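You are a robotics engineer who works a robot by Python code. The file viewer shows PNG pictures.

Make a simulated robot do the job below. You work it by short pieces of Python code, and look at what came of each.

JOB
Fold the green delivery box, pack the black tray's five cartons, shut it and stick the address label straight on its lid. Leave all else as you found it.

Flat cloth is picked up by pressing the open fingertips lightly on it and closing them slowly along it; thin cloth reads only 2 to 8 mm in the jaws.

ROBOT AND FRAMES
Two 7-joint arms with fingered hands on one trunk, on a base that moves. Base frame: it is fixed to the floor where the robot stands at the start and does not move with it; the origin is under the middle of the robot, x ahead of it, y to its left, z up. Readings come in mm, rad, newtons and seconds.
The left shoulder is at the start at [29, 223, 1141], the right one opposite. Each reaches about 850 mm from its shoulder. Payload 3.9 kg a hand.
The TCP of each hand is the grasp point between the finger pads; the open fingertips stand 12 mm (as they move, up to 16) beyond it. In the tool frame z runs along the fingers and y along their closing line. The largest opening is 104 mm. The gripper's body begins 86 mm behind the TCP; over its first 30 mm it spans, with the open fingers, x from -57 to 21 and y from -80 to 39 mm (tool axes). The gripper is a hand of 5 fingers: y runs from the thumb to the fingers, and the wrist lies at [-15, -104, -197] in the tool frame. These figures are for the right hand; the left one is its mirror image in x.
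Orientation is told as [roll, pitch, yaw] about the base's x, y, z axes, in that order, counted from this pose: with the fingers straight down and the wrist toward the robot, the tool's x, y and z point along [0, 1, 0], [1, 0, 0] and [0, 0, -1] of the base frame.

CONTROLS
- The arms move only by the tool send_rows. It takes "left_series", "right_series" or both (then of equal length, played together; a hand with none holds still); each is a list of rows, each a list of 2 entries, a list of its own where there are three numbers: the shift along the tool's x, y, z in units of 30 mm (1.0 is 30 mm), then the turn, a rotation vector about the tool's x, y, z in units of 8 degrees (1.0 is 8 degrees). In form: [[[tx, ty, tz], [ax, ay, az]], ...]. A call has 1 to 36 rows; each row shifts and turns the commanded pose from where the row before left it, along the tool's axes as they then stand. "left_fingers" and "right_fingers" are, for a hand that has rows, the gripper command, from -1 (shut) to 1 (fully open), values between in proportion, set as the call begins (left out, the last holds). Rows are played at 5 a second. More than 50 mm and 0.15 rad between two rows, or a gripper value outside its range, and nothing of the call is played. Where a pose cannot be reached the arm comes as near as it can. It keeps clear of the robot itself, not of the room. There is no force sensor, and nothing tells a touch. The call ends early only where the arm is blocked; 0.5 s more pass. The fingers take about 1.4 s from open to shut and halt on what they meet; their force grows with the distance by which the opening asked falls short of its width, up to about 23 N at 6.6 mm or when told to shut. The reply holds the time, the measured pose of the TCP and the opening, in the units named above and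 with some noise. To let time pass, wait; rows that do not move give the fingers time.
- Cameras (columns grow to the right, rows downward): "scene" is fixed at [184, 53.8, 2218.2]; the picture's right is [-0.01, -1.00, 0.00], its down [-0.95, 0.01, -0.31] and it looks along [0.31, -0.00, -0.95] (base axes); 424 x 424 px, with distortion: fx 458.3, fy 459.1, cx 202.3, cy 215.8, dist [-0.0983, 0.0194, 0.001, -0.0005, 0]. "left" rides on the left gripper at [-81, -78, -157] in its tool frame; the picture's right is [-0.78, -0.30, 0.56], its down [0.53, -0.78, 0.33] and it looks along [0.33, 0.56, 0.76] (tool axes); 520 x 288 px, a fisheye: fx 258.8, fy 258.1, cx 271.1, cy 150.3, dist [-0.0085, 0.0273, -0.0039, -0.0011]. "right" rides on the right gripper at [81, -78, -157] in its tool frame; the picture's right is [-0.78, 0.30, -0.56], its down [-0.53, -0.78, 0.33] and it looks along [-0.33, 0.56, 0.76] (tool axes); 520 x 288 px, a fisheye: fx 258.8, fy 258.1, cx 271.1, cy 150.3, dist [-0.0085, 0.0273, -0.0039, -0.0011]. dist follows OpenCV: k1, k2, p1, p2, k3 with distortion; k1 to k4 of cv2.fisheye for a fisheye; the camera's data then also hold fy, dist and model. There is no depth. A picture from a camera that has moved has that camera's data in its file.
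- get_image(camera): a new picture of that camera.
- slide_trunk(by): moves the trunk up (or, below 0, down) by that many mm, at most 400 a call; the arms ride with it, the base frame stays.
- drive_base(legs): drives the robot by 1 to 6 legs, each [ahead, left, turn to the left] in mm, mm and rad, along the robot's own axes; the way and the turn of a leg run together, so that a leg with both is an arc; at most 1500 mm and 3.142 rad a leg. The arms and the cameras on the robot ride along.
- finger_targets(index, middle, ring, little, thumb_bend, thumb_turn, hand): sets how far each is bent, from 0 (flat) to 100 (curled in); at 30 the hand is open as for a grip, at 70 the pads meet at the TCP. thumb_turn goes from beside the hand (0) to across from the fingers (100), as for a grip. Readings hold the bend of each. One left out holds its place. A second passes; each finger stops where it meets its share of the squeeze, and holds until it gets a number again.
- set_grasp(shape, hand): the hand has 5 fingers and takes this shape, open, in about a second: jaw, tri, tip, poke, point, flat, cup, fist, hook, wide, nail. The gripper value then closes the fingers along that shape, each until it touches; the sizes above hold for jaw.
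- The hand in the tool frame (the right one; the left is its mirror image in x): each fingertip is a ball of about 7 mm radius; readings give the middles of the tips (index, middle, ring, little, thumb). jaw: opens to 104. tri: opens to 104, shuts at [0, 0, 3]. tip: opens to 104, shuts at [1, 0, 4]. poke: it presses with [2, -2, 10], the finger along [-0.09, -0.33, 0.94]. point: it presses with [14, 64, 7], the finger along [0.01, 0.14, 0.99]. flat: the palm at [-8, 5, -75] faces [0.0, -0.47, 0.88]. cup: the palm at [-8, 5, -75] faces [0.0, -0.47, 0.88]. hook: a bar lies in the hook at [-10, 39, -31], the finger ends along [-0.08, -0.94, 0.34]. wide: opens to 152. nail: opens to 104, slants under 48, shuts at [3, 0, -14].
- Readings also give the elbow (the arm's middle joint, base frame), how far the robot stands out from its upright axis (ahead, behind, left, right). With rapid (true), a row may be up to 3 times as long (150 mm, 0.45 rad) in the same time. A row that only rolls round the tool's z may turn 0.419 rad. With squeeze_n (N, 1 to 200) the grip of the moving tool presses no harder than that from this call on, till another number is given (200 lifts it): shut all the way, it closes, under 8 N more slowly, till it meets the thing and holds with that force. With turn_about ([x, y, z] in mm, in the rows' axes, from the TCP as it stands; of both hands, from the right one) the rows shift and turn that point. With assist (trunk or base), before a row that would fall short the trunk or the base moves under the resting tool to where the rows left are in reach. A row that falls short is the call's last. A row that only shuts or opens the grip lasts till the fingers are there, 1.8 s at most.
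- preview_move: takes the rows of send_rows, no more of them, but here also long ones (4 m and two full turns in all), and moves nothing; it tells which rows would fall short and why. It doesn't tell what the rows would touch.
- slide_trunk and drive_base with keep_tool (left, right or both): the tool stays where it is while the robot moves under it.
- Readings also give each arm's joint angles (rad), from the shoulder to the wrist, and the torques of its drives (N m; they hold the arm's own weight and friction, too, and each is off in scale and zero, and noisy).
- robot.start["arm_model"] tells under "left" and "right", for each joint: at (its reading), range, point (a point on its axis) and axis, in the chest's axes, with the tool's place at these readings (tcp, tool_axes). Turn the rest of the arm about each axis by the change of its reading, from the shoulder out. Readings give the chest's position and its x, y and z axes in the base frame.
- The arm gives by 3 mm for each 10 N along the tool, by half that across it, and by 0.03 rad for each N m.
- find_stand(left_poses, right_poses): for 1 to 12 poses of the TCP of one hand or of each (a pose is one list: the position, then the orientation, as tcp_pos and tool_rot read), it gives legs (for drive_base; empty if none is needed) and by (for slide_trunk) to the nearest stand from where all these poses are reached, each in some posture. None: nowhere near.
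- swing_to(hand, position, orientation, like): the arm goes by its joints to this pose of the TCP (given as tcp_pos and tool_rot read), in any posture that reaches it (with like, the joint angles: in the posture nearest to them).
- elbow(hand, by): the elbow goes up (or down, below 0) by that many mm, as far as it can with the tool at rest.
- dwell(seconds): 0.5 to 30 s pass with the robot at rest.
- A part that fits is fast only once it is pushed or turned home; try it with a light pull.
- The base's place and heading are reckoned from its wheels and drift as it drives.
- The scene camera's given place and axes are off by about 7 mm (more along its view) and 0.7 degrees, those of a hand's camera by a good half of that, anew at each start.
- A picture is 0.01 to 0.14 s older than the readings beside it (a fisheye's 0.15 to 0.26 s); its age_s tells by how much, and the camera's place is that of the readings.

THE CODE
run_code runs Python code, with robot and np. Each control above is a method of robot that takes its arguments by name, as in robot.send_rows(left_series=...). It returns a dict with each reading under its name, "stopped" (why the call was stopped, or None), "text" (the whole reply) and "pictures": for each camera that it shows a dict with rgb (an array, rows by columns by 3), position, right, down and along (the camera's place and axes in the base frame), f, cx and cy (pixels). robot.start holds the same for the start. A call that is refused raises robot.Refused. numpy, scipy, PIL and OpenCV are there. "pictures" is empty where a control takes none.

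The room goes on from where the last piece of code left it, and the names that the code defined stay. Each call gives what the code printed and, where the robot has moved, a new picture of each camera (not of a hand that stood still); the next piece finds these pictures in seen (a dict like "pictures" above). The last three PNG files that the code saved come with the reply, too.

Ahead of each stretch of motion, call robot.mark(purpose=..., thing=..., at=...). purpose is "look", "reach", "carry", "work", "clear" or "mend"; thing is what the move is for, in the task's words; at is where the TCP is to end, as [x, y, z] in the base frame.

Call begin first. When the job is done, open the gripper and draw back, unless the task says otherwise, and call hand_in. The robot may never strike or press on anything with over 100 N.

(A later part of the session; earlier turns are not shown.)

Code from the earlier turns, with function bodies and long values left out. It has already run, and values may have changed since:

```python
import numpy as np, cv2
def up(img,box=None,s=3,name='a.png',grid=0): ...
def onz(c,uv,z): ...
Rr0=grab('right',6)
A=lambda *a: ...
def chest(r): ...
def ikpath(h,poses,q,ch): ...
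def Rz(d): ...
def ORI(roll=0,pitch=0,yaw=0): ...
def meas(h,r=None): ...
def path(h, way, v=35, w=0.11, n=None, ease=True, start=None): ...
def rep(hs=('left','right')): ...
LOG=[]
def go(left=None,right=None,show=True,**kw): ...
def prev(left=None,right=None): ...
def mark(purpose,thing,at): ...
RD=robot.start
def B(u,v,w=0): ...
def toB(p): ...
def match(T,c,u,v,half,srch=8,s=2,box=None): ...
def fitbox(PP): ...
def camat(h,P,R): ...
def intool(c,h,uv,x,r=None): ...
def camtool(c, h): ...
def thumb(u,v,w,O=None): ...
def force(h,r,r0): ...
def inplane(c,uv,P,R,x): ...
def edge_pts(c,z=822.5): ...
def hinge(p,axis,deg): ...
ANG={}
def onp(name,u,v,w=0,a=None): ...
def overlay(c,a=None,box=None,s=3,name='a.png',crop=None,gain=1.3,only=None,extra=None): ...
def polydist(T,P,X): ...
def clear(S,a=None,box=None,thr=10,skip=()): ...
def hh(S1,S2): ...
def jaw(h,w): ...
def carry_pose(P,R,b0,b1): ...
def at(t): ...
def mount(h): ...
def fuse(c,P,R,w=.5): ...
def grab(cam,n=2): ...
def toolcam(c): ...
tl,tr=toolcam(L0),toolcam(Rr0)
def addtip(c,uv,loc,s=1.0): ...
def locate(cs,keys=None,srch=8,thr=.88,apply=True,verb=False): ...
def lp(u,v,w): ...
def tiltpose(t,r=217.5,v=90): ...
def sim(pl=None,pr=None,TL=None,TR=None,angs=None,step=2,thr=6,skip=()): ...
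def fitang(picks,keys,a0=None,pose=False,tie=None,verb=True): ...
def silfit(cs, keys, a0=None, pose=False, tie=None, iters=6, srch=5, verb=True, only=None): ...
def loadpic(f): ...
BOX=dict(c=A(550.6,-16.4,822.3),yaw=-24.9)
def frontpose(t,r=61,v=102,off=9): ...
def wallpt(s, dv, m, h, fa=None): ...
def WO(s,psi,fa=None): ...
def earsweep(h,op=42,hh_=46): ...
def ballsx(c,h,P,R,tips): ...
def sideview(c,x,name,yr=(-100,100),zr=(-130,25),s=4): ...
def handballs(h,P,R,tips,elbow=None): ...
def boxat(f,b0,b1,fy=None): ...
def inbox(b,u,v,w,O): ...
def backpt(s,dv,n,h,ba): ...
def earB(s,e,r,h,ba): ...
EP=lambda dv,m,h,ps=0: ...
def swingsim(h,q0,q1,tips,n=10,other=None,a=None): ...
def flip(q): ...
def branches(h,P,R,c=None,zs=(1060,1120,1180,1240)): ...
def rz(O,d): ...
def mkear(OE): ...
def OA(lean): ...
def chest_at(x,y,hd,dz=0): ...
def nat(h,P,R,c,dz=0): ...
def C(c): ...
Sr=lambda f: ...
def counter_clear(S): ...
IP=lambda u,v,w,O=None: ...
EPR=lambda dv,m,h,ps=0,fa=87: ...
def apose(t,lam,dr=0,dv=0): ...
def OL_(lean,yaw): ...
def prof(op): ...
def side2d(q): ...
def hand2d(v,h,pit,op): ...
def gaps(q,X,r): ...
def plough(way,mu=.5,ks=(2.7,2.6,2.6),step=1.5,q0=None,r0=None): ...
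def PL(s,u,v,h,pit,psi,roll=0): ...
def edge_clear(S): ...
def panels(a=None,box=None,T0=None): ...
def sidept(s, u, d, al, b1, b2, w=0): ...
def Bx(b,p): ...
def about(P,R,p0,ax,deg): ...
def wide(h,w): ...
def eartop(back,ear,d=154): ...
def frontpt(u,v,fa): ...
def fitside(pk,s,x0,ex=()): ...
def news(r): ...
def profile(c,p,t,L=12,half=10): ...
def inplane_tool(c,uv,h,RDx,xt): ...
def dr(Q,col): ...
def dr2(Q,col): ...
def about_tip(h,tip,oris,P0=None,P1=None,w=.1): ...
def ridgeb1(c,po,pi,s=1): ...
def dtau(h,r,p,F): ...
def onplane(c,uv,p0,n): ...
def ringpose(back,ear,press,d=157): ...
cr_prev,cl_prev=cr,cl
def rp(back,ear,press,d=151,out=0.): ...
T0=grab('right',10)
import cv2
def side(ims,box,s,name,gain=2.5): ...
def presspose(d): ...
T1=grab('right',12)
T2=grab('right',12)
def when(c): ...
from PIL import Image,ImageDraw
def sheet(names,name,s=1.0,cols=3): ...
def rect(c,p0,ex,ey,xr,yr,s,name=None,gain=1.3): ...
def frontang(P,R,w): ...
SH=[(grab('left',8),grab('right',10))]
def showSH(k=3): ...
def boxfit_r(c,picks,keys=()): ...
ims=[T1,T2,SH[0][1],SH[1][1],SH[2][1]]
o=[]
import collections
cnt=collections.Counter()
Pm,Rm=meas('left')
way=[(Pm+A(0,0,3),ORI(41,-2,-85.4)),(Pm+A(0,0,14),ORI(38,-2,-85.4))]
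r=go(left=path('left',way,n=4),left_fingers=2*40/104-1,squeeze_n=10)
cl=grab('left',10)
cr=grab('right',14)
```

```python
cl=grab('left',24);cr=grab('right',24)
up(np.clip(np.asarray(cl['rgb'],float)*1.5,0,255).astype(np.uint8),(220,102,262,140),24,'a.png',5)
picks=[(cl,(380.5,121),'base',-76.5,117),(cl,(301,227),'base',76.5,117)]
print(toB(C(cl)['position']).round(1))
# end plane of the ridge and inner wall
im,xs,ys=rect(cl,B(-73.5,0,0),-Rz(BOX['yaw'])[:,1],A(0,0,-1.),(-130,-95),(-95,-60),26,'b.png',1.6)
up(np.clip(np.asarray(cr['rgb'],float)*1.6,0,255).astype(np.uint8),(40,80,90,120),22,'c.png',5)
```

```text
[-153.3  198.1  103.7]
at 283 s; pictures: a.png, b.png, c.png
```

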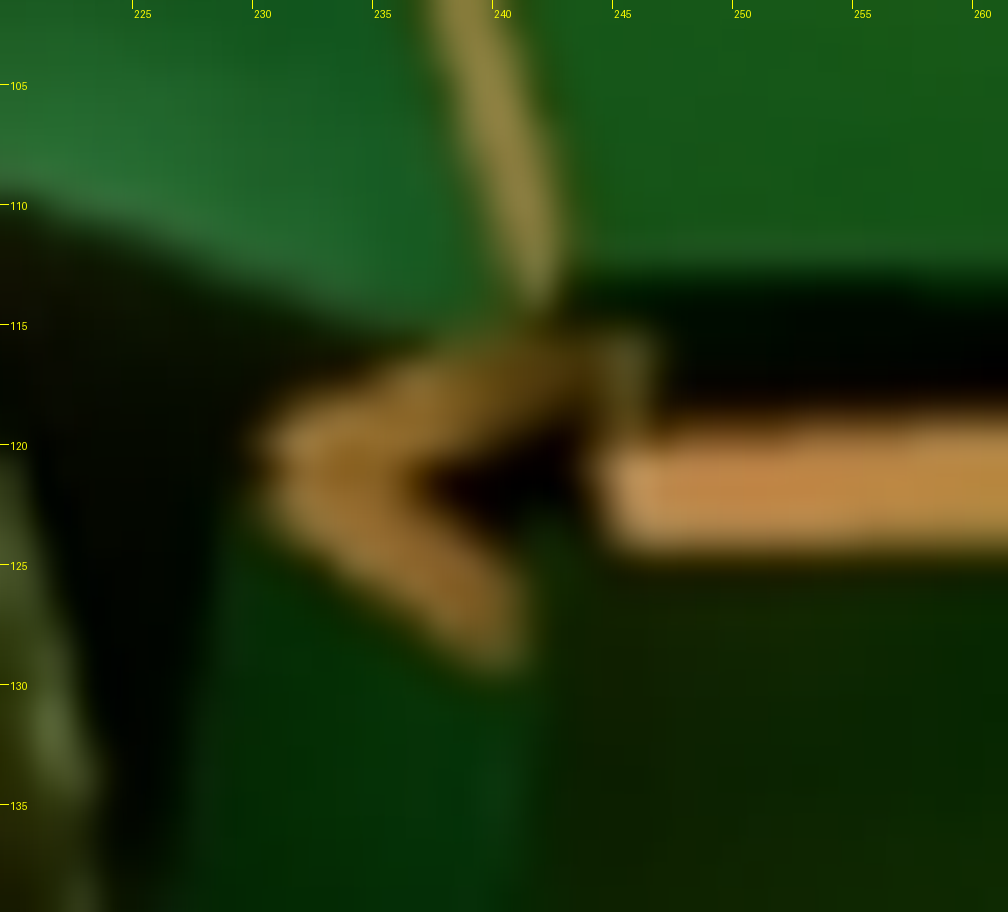

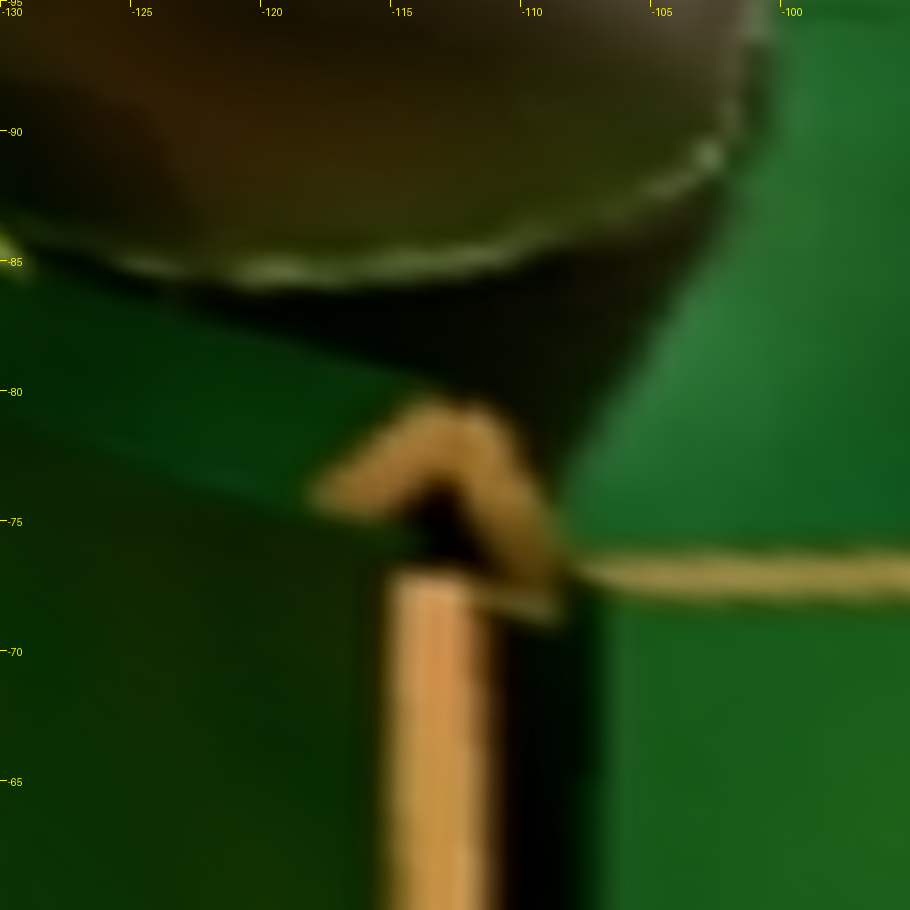

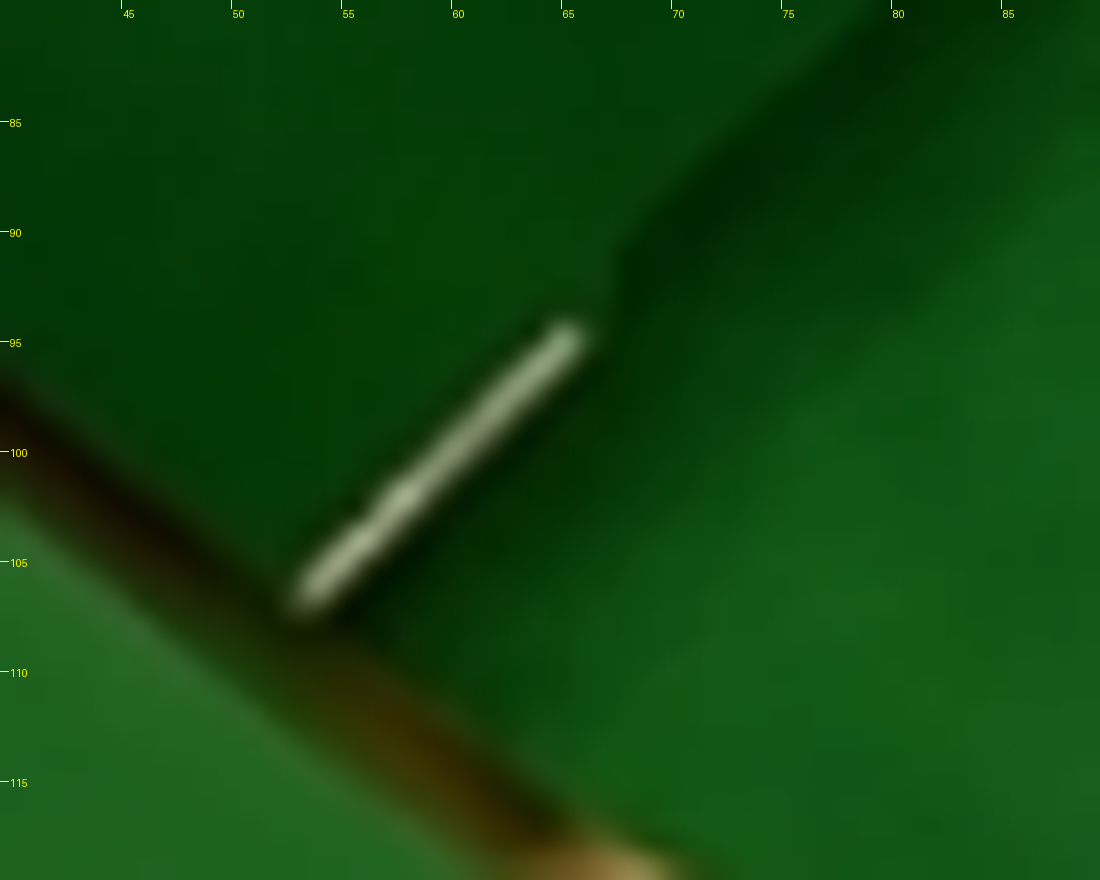

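```python
def side_profile(c,uv1,uv2,name):
    p1=np.ravel(onz(C(c),uv1,823.5));p2=np.ravel(onz(C(c),uv2,823.5))
    return p1,p2
Rr=tr
up(Rr0['rgb'],(90,50,250,190),7,'a.png',10)
im,xs,ys=rect(cr_prev,B(0,0,1.2),-Rz(BOX['yaw'])[:,1],-Rz(BOX['yaw'])[:,0],(80,310),(-90,110),5,'b.png',1.2)
im,xs,ys=rect(T0,B(0,0,1.2),-Rz(BOX['yaw'])[:,1],-Rz(BOX['yaw'])[:,0],(80,310),(-90,110),5,'c.png',1.2)
```

```text
at 283 s; pictures: a.png, b.png, c.png
```

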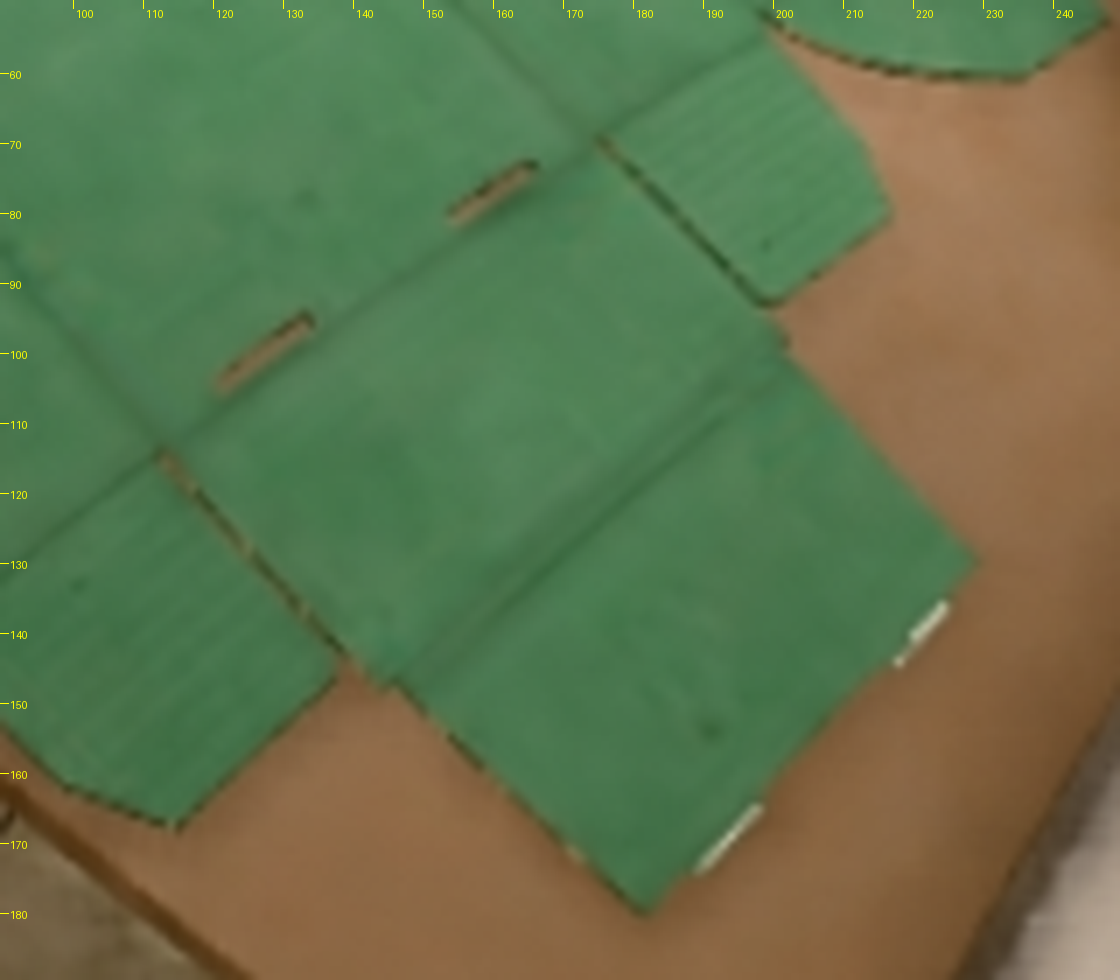

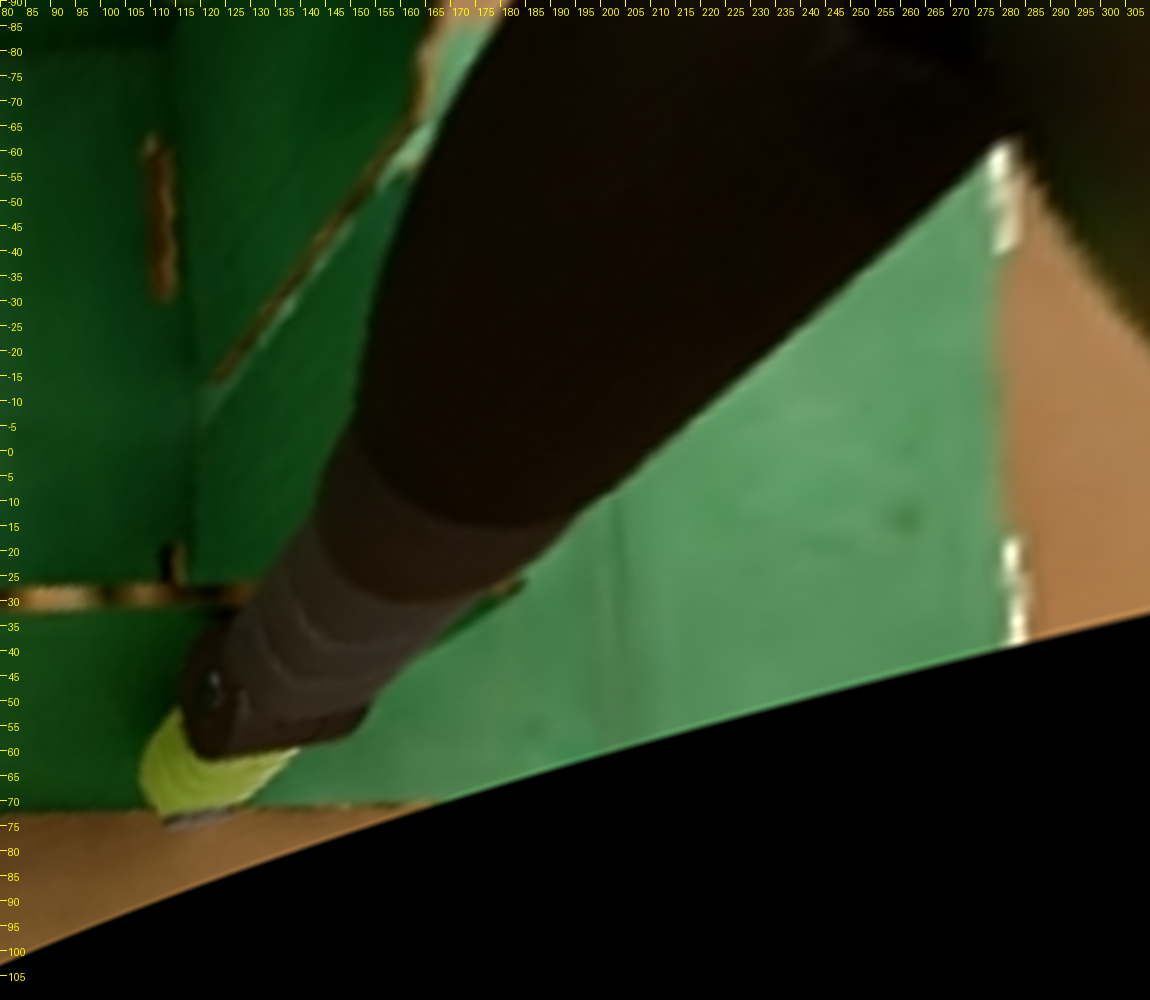

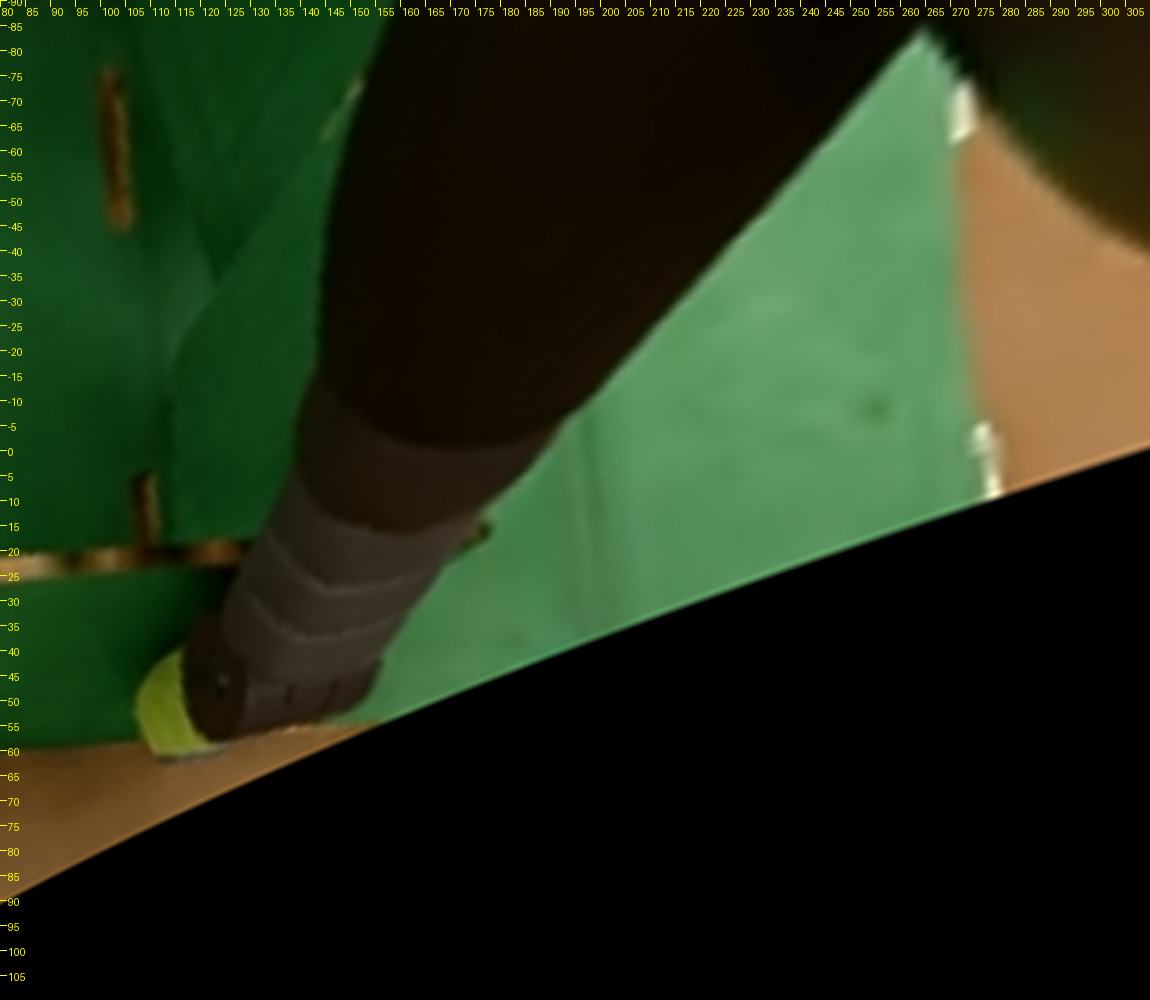

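```python
for c_,nm_ in((Rr0,'a.png'),(tr,'b.png')):
    if c_ is Rr0: u1,u2=(121,104.5),(166,72.5)
    else: u1,u2=(121,104.5),(166,72.5)
    p1=np.ravel(onz(C(c_),u1,823.5));p2=np.ravel(onz(C(c_),u2,823.5))
    ex=(p2-p1)/np.linalg.norm(p2-p1);ey=np.cross(ex,A(0,0,1.));print(np.linalg.norm(p2-p1),C(c_)['position'],p1)
    im,xs,ys=rect(c_,(p1+p2)/2,ey,-ex,(-15,185),(-90,90),6,nm_,1.3)
    m=np.abs(ys)<20;pr_=im[m].mean(0);g=pr_[:,1]-cv2.GaussianBlur(pr_[:,1][None],(0,0),40)[0]
    from scipy.signal import find_peaks
    pk,_=find_peaks(-g,prominence=1.2);print('creases',xs[pk].round(1))
    d=pr_[:,0]-pr_[:,1];i=np.argmax(d>(d[-5]+d[len(d)*3//4])/2);print('edge',xs[i].round(1))
    m=(np.abs(np.abs(ys)-40)<9);pr_=im[m].mean(0);print('tab',xs[pr_[:,2].argmax()].round(1),'slot',xs[(pr_[:,0]-pr_[:,1])[:150].argmax()].round(1))
```

```text
112.540328780279 [ 285.15797147 -257.79301972 1228.54776102] [ 482.68278044 -148.26070322  823.5       ]
creases [  6.2  37.3  58.3  84.   90.2 116.2 148.2 170.5]
edge 167.0
tab 168.7 slot 0.5
273.1779174237508 [  79.70850633  -84.82973983 -161.21617668] [343.65458633 394.13383271 823.5       ]
creases [28.7 70.7]
edge -15.0
tab 166.5 slot -15.0
at 283 s; pictures: a.png, b.png
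```

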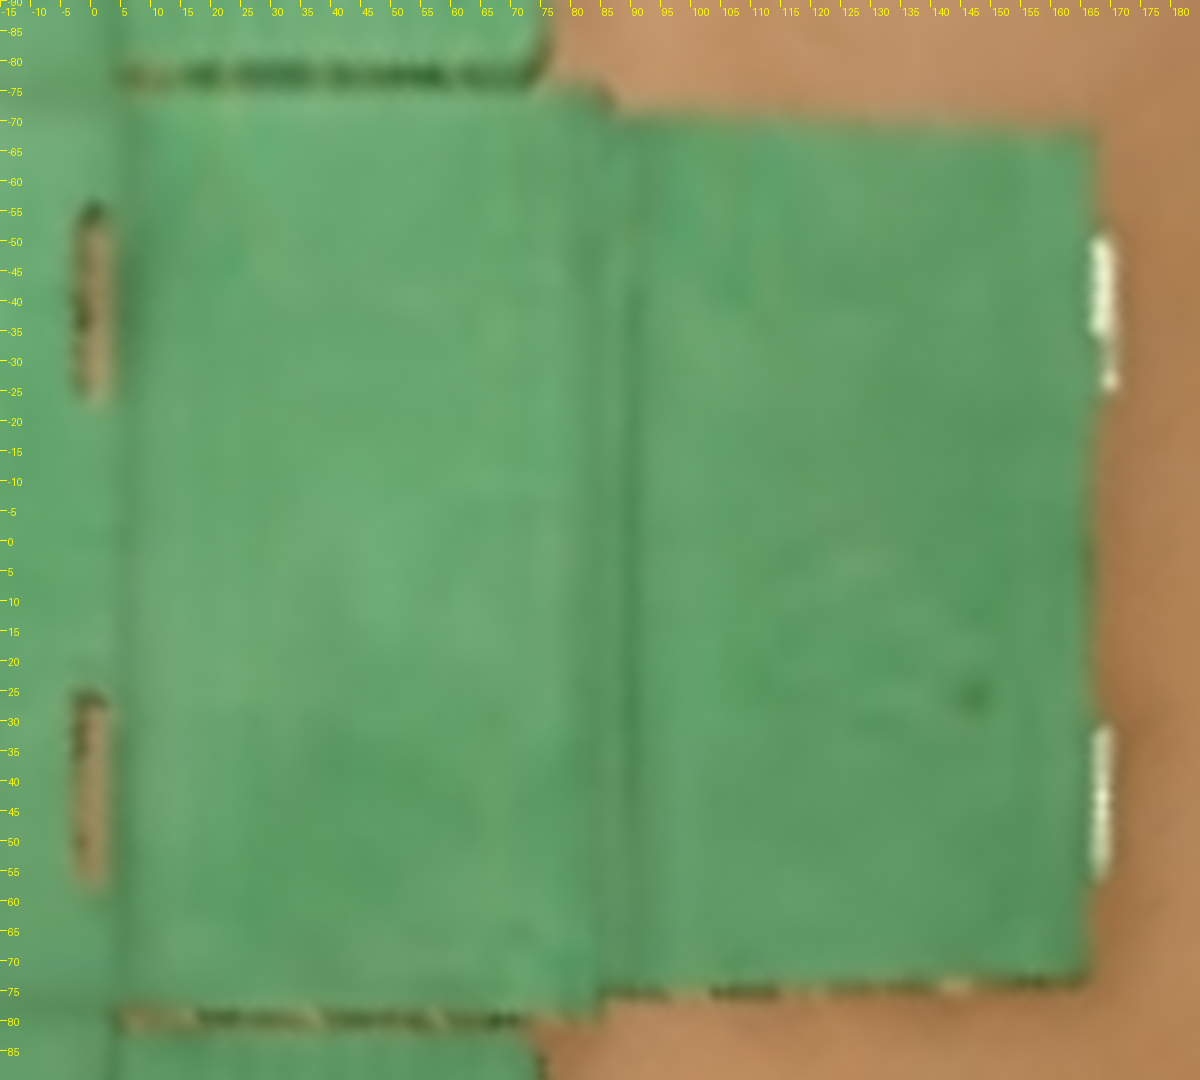

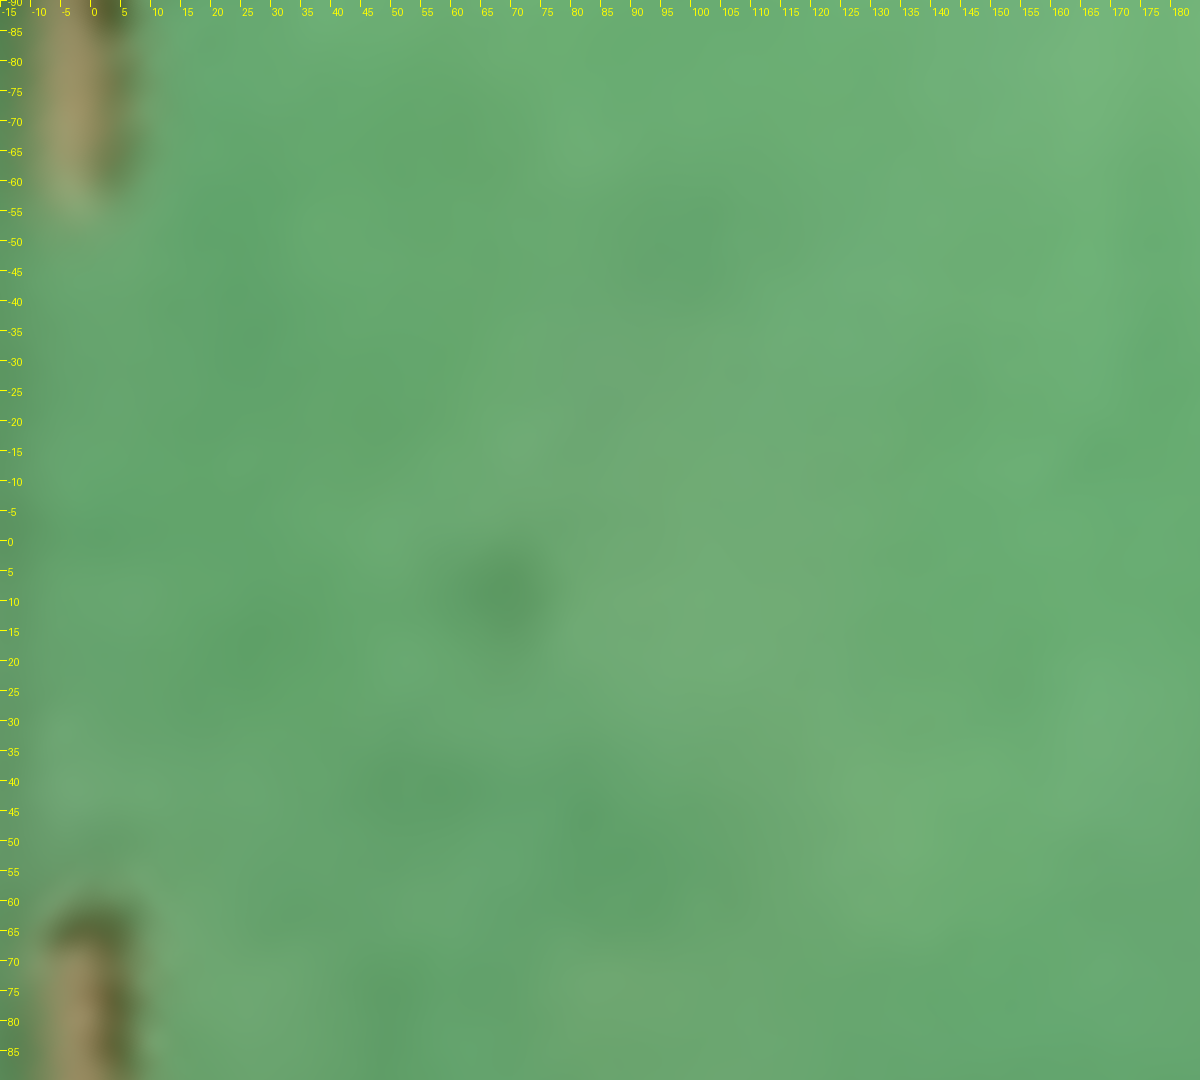

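```python
def ridge_view(c,name=None):
    cc_=C(c);g=np.asarray(c['rgb'],float)
    return rect(c,B(-73.5,0,0),-Rz(BOX['yaw'])[:,1],A(0,0,-1.),(-126,-100),(-88,-66),18,name,1.6)[0]
RV=[ridge_view(cl)];r_b=r
print(toB(meas('left')[0]).round(1))
way=[(B(16,110,26),ORI(41,-2,-85.4)),(B(17.5,111.5,7),ORI(43.6,-2,-85.4))]
mark('work','green delivery box',way[-1][0])
r=go(left=path('left',way,n=6),left_fingers=2*40/104-1,squeeze_n=10)
Pm,Rm=meas('left');print(toB(Pm).round(1),'contact',toB(Pm+Rm@A(-9,7,-85)).round(1),'F',force('left',r,r_b))
rep(('right',))
cl=grab('left',12);cr=grab('right',12);RV.append(ridge_view(cl))
def showRV(k=3): Image.fromarray(np.clip(np.hstack(RV[-k:])*1.6,0,255).astype(np.uint8)).save('a.png')
showRV();side([cr],(0,0,140,130),6,'b.png',3.0)
```

```text
[  6.4 112.   35.9]
t 284.5 stopped None
left tcp [479.3  87.4 840.3] rpy [ 42.1  -2.2 -85.8] err [-6.1 -4.5 11. ] [-0.3  1.5 -0.5] w 40.7 elbow [354.4, 484.7, 1066.2]
   q [0.927, 0.012, -1.868, 1.646, -0.047, -0.86, 0.339] tau [5.12, 4.28, -5.05, -3.29, 1.47, -1.26, -0.74] bend [55.0, 55.0, 55.0, 55.0, 54.0, 100.0]
   tips [[-5.9, 26.7, 3.7], [11.2, 27.6, 4.1], [27.6, 27.2, 0.5], [43.4, 29.2, -12.9], [-0.1, -28.3, 2.9]]
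[ 10.9 107.7  18. ] contact [-52.9 105.4  75.2] F [  5.    0.2 -24.5]
t 284.5 stopped None
right tcp [ 459.1 -125.   879.8] rpy [-0.3 -9.7  6.6] err [-1.3  1.   3.3] [-0.3 -0.8  0.1] w 131.9 elbow [272.0, -293.3, 1320.5]
   q [-0.442, 1.819, -0.742, 2.248, 2.498, 0.756, -0.81] tau [2.89, 11.12, 2.3, 1.08, 0.13, -0.14, 0.13] bend [22.0, 22.0, 20.0, 14.0, 0.0, 100.0]
   tips [[5.7, 73.8, -5.9], [-10.5, 72.7, -5.6], [-27.0, 73.9, -8.8], [-43.2, 67.2, -26.8], [0.3, -74.3, -6.9]]
at 285 s; pictures: scene, left, a.png, b.png
```

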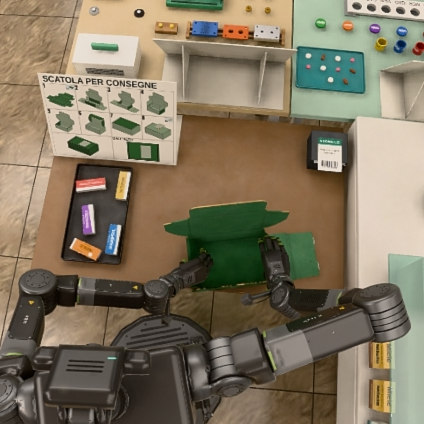

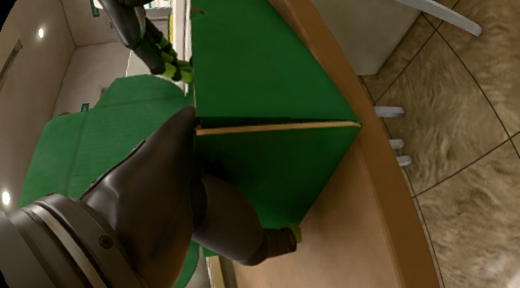

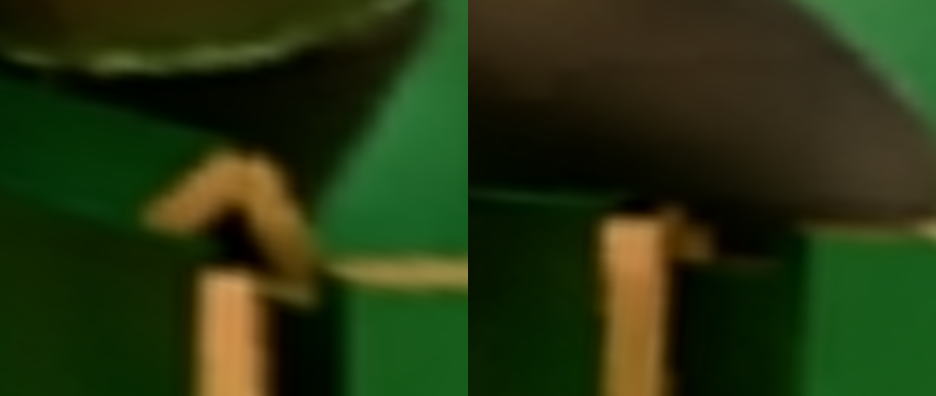

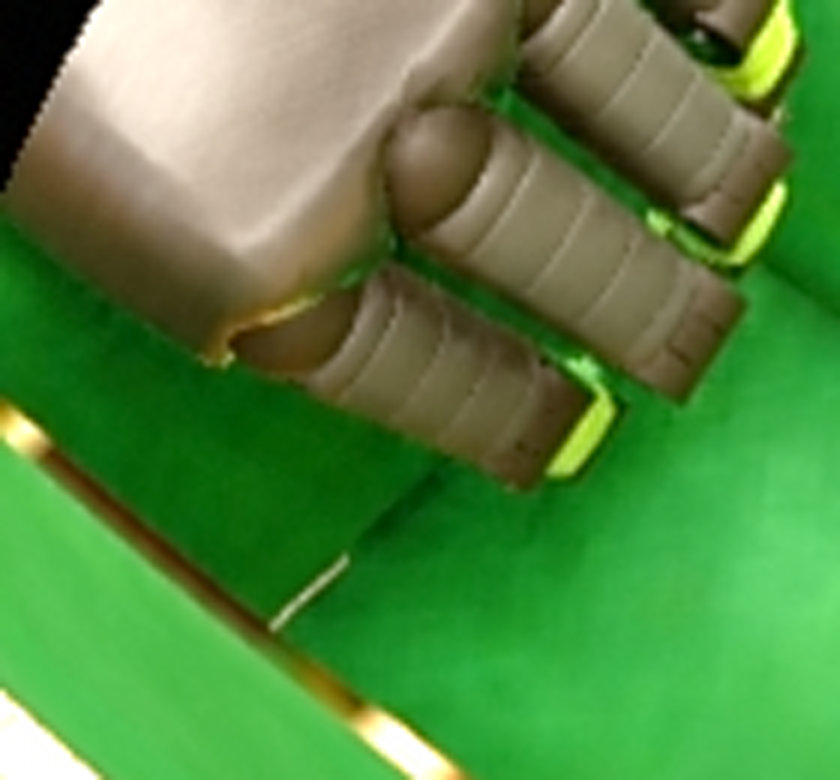

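```python
way=[(B(15,110.5,25),ORI(41,-2,-85.4))]
r=go(left=path('left',way,n=2)+[way[-1]]*2,left_fingers=-1,squeeze_n=30)
Pm,Rm=meas('left');print(toB(Pm).round(1),[toB(Pm+Rm@np.array(t)).round(1) for t in RD['left_fingertips']])
rep(('right',))
cl=grab('left',12);cr=grab('right',16);RV.append(ridge_view(cl));SH.append((cl,cr))
showRV();side([SH[2][1],cr],(20,25,110,105),8,'b.png',3.5)
overlay(grab('scene',3),dict(back=89,earBR=69),None,5,'c.png',(140,170,330,310))
```

```text
t 285.8 stopped None
left tcp [480.9  94.2 847.4] rpy [ 42.5  -1.7 -85.4] err [-2.1  3.6  0.1] [ 0.5 -1.5  0. ] w 23.1 elbow [356.6, 490.5, 1066.1]
   q [0.934, 0.026, -1.864, 1.676, -0.042, -0.89, 0.326] tau [11.31, -5.18, 4.58, 4.13, -0.74, 1.22, -0.19] bend [65.0, 65.0, 64.0, 64.0, 62.0, 100.0]
   tips [[-5.5, 15.8, 2.3], [10.8, 13.5, 3.7], [27.7, 15.6, 0.3], [41.5, 16.5, -11.3], [-0.9, -15.8, 1.8]]
[ 13.3 114.3  25.1] [array([10.3, 98.5, 20.1]), array([ 23.3, 100.6,  30.1]), array([33.4, 98.6, 44. ]), array([35.7, 98.2, 61.9]), array([ 14.3, 130. ,  22.7])]
t 285.8 stopped None
right tcp [ 459.9 -125.4  879.9] rpy [-0.3 -9.7  6.5] err [-0.5  0.6  3.4] [-0.3 -0.8  0. ] w 131.9 elbow [272.5, -292.4, 1322.0]
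   q [-0.442, 1.82, -0.744, 2.25, 2.496, 0.761, -0.808] tau [3.05, 10.88, 2.14, 0.97, -0.03, -0.23, 0.19] bend [22.0, 22.0, 21.0, 14.0, 0.0, 100.0]
   tips [[5.7, 73.8, -5.9], [-10.5, 72.7, -5.6], [-28.1, 72.7, -7.4], [-43.2, 67.2, -26.8], [0.3, -74.3, -6.9]]
at 286 s; pictures: scene, left, a.png, b.png, c.png
```

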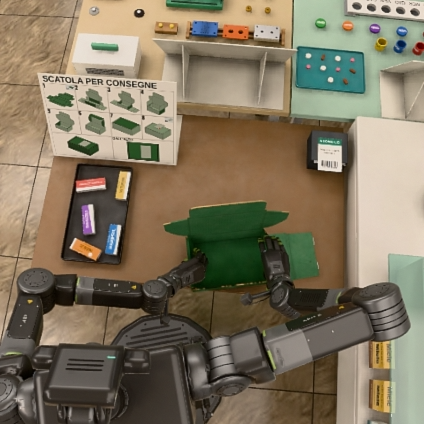

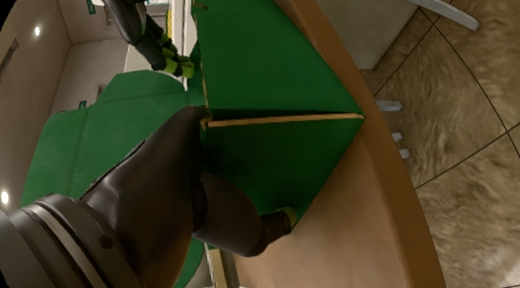

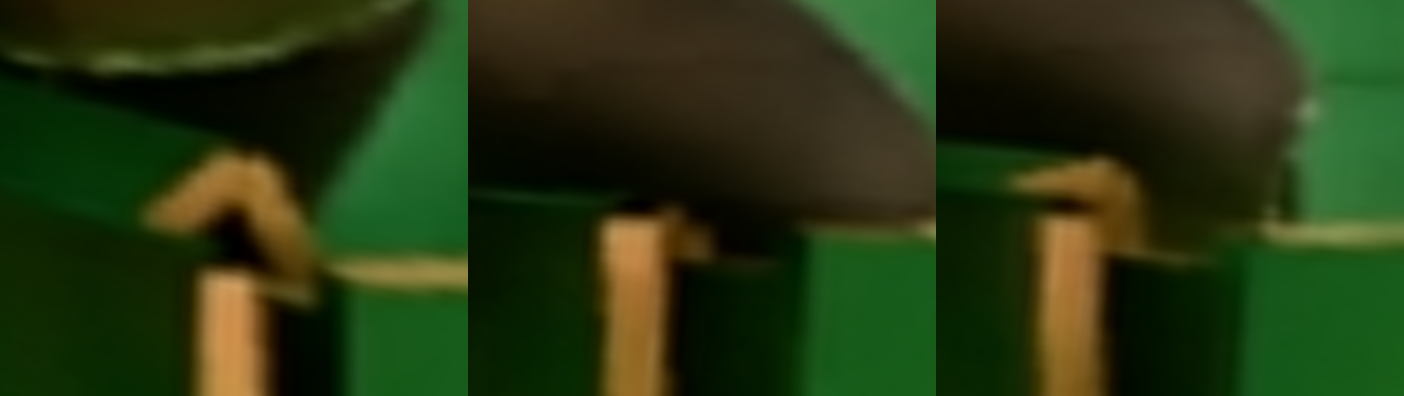

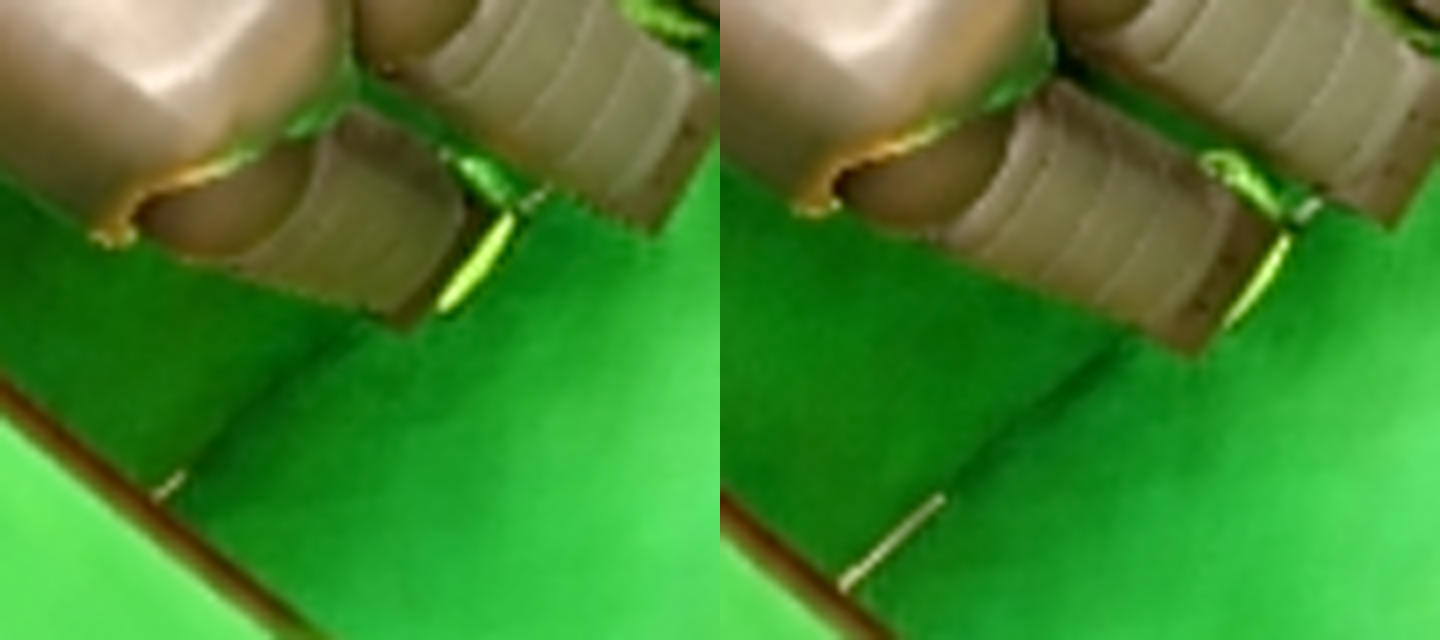

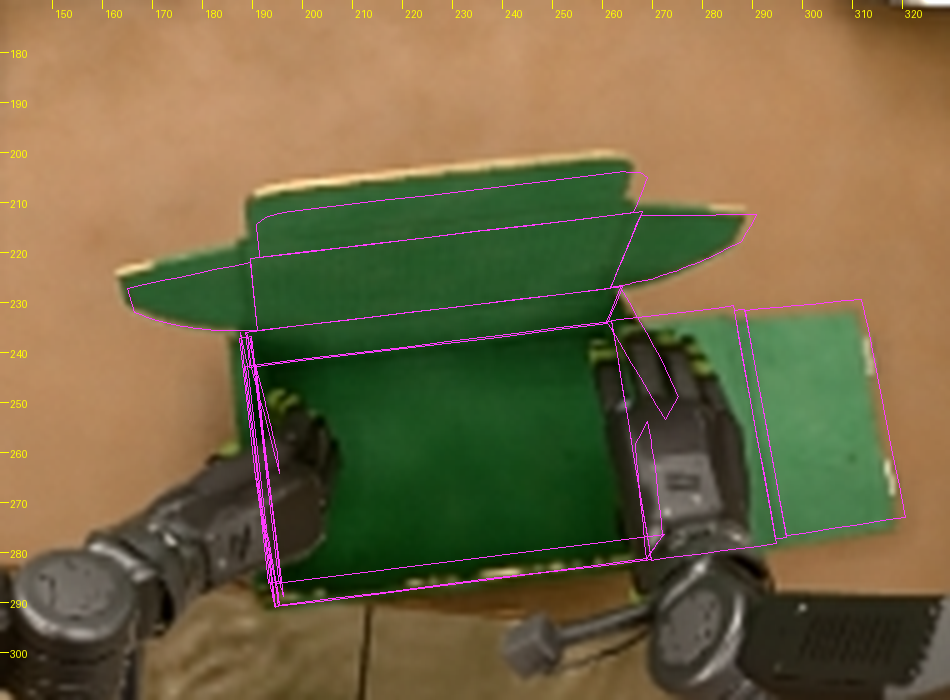

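```python
cs=grab('scene',4)
up(cr['rgb'],None,2.6,'a.png',20)
up(cl['rgb'],None,2.6,'b.png',20)
up(cs['rgb'],(150,185,325,305),7,'c.png',10)
```

```text
at 286 s; pictures: a.png, b.png, c.png
```

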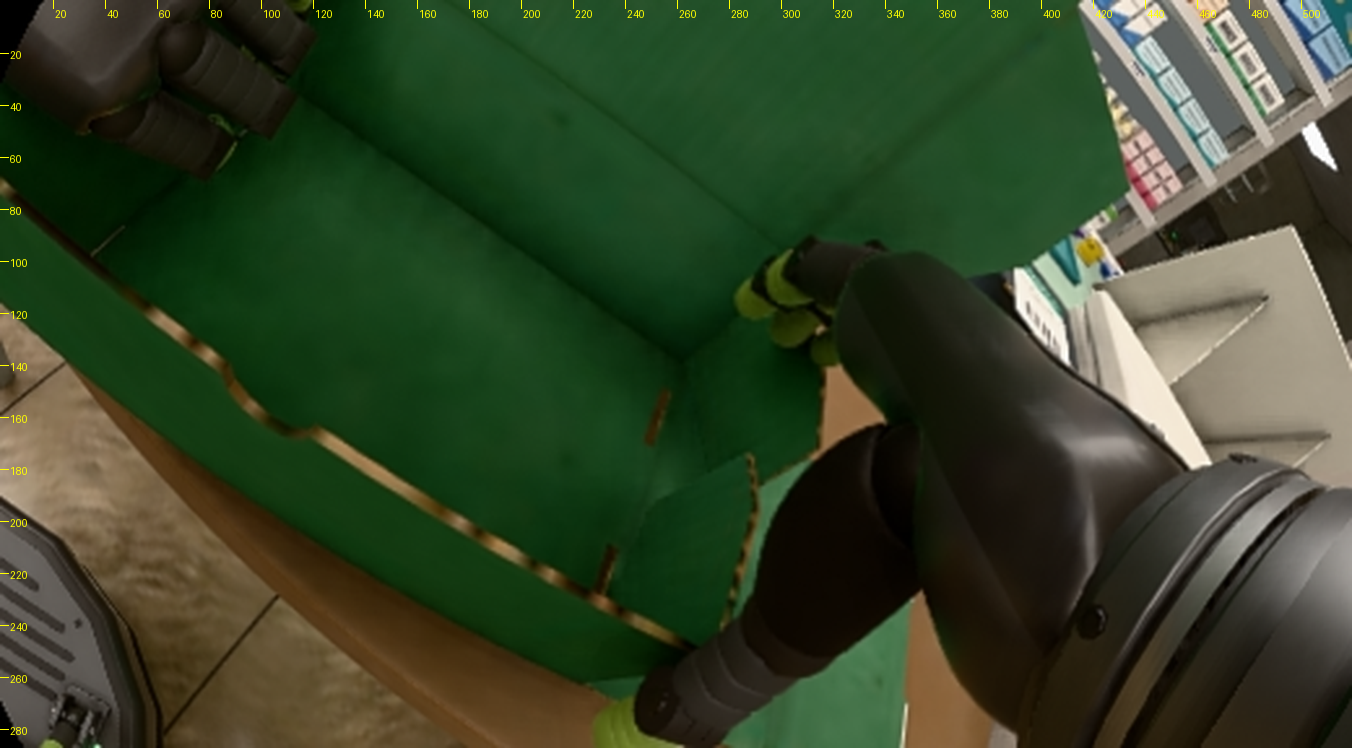

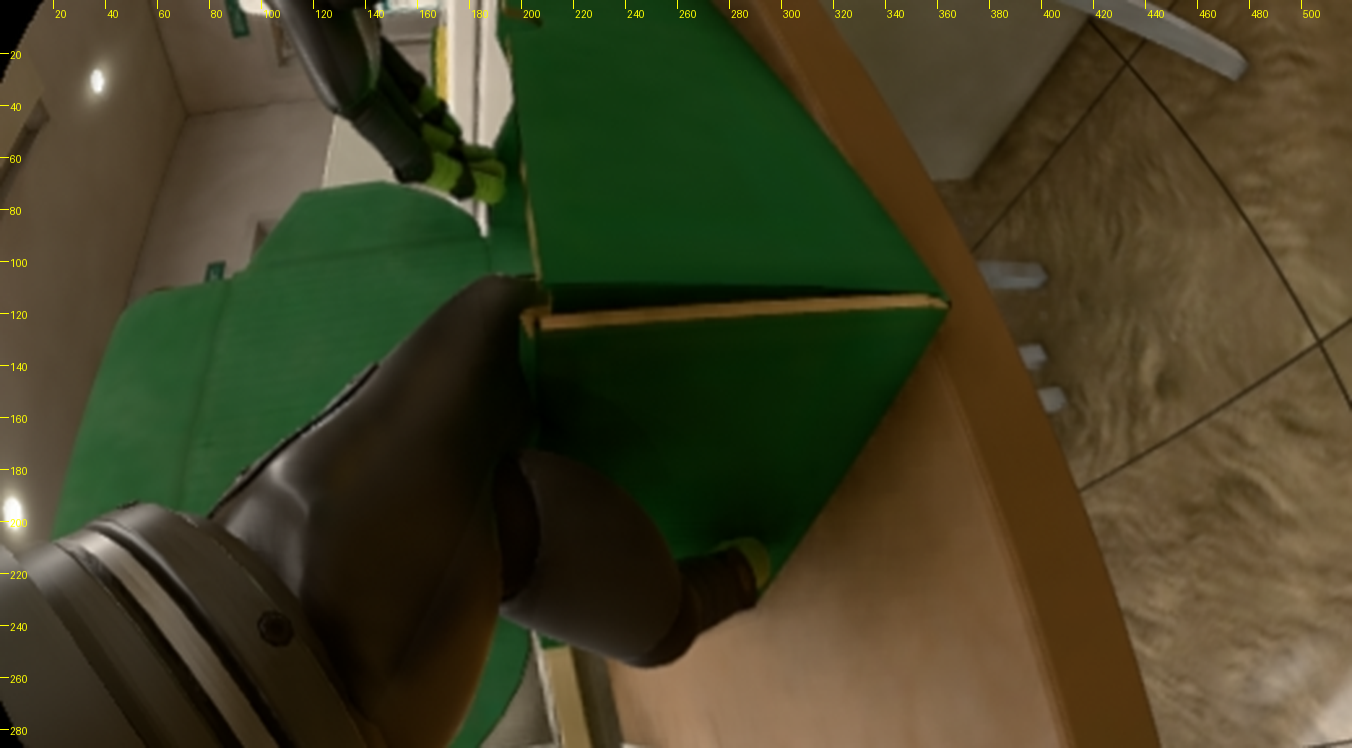

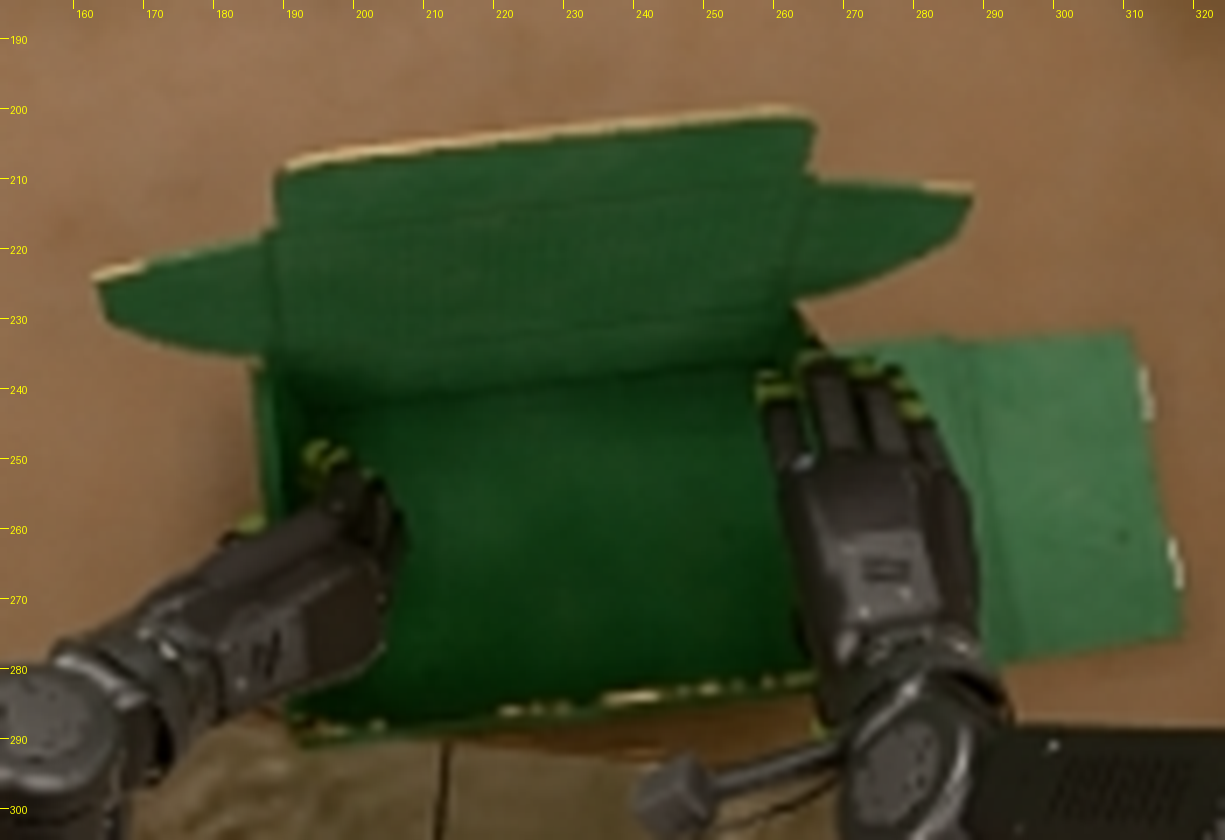

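```python
picks=[(cr,(255.5,150.5),'base',56,-111.2),(cr,(249.5,170.5),'base',24.5,-111.2),(cr,(235,209.5),'base',-24.5,-111.2),
(cr,(288,174),'earFR',-138,-187),(cs,(162.8,224),'flapL',271,176),(cs,(288.5,212),'flapR',271,-176),(cs,(311,231.5),'inR',71,-279),(cs,(318.8,275.5),'inR',-71,-279),(cl,(363,114),'base',-76.5,117),(cr,(119,165),'front',-154,-13),(cr,(88,141),'front',-154,13),(cl,(207,108),'front',-154,114.5)]
res=fitang(picks,['back','front','earFR'],pose=True);print(res[1])
a,bx=res;BOX.update(c=bx['c'].copy(),yaw=float(bx['yaw']));ANG.update({k:float(v) for k,v in a.items()})
Pm,Rm=meas('left');print(toB(Pm).round(1),[toB(Pm+Rm@np.array(t)).round(1) for t in RD['left_fingertips']])
YL=BOX['yaw']-91
way=[(B(12,110,23),ORI(30,-2,YL)),(B(6,110,15.5),ORI(10,-2,YL))]
print([toB(way[-1][0]+way[-1][1]@t).round(1) for t in jaw('left',10)])
pl=path('left',way,w=.13);print(len(pl));prev(left=pl)
print([np.round(x[0],2) for x in ikpath('left',pl,RD['left_joint angles'],chest(RD))][-1])
```

```text
{'back': 86.1, 'front': 86.0, 'earFR': 87.1} [-3.9  4.6 -0.7] res [ 0.2 -0.6 -1.   0.5  0.2  0.7  0.5 -0.6  0.6  0.5  0.8 -0.7  0.2  0.1
  0.5 -0.1 -0.8 -0.3  3.9  1.5 -4.7 -2.4 -0.1  0.1]
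{'c': array([476.06838055, -16.76785225, 822.3       ]), 'yaw': np.float64(5.738714773451965)}
[ 15.9 109.9  25.1] [array([13.1, 94. , 20.1]), array([26.1, 96.4, 30.1]), array([36.2, 94.5, 44. ]), array([38.5, 94. , 61.9]), array([ 16.8, 125.7,  22.7])]
[array([ 0.6, 97.9, 11. ]), array([17.3, 97.7, 13.9]), array([32.5, 96.7, 20.7]), array([45. , 95.5, 35.8]), array([  6.7, 122.9,  12.2])]
5
5 rows: every row is in reach
left fingertips at the last pose, as now bent (base frame): [[464.0, 81.0, 835.0], [481.0, 84.0, 838.0], [496.0, 86.0, 844.0], [508.0, 82.0, 859.0], [467.0, 110.0, 835.0]]
[ 1.16 -0.01 -1.88  1.5   0.94 -0.58  0.06]
at 286 s; pictures: scene
```

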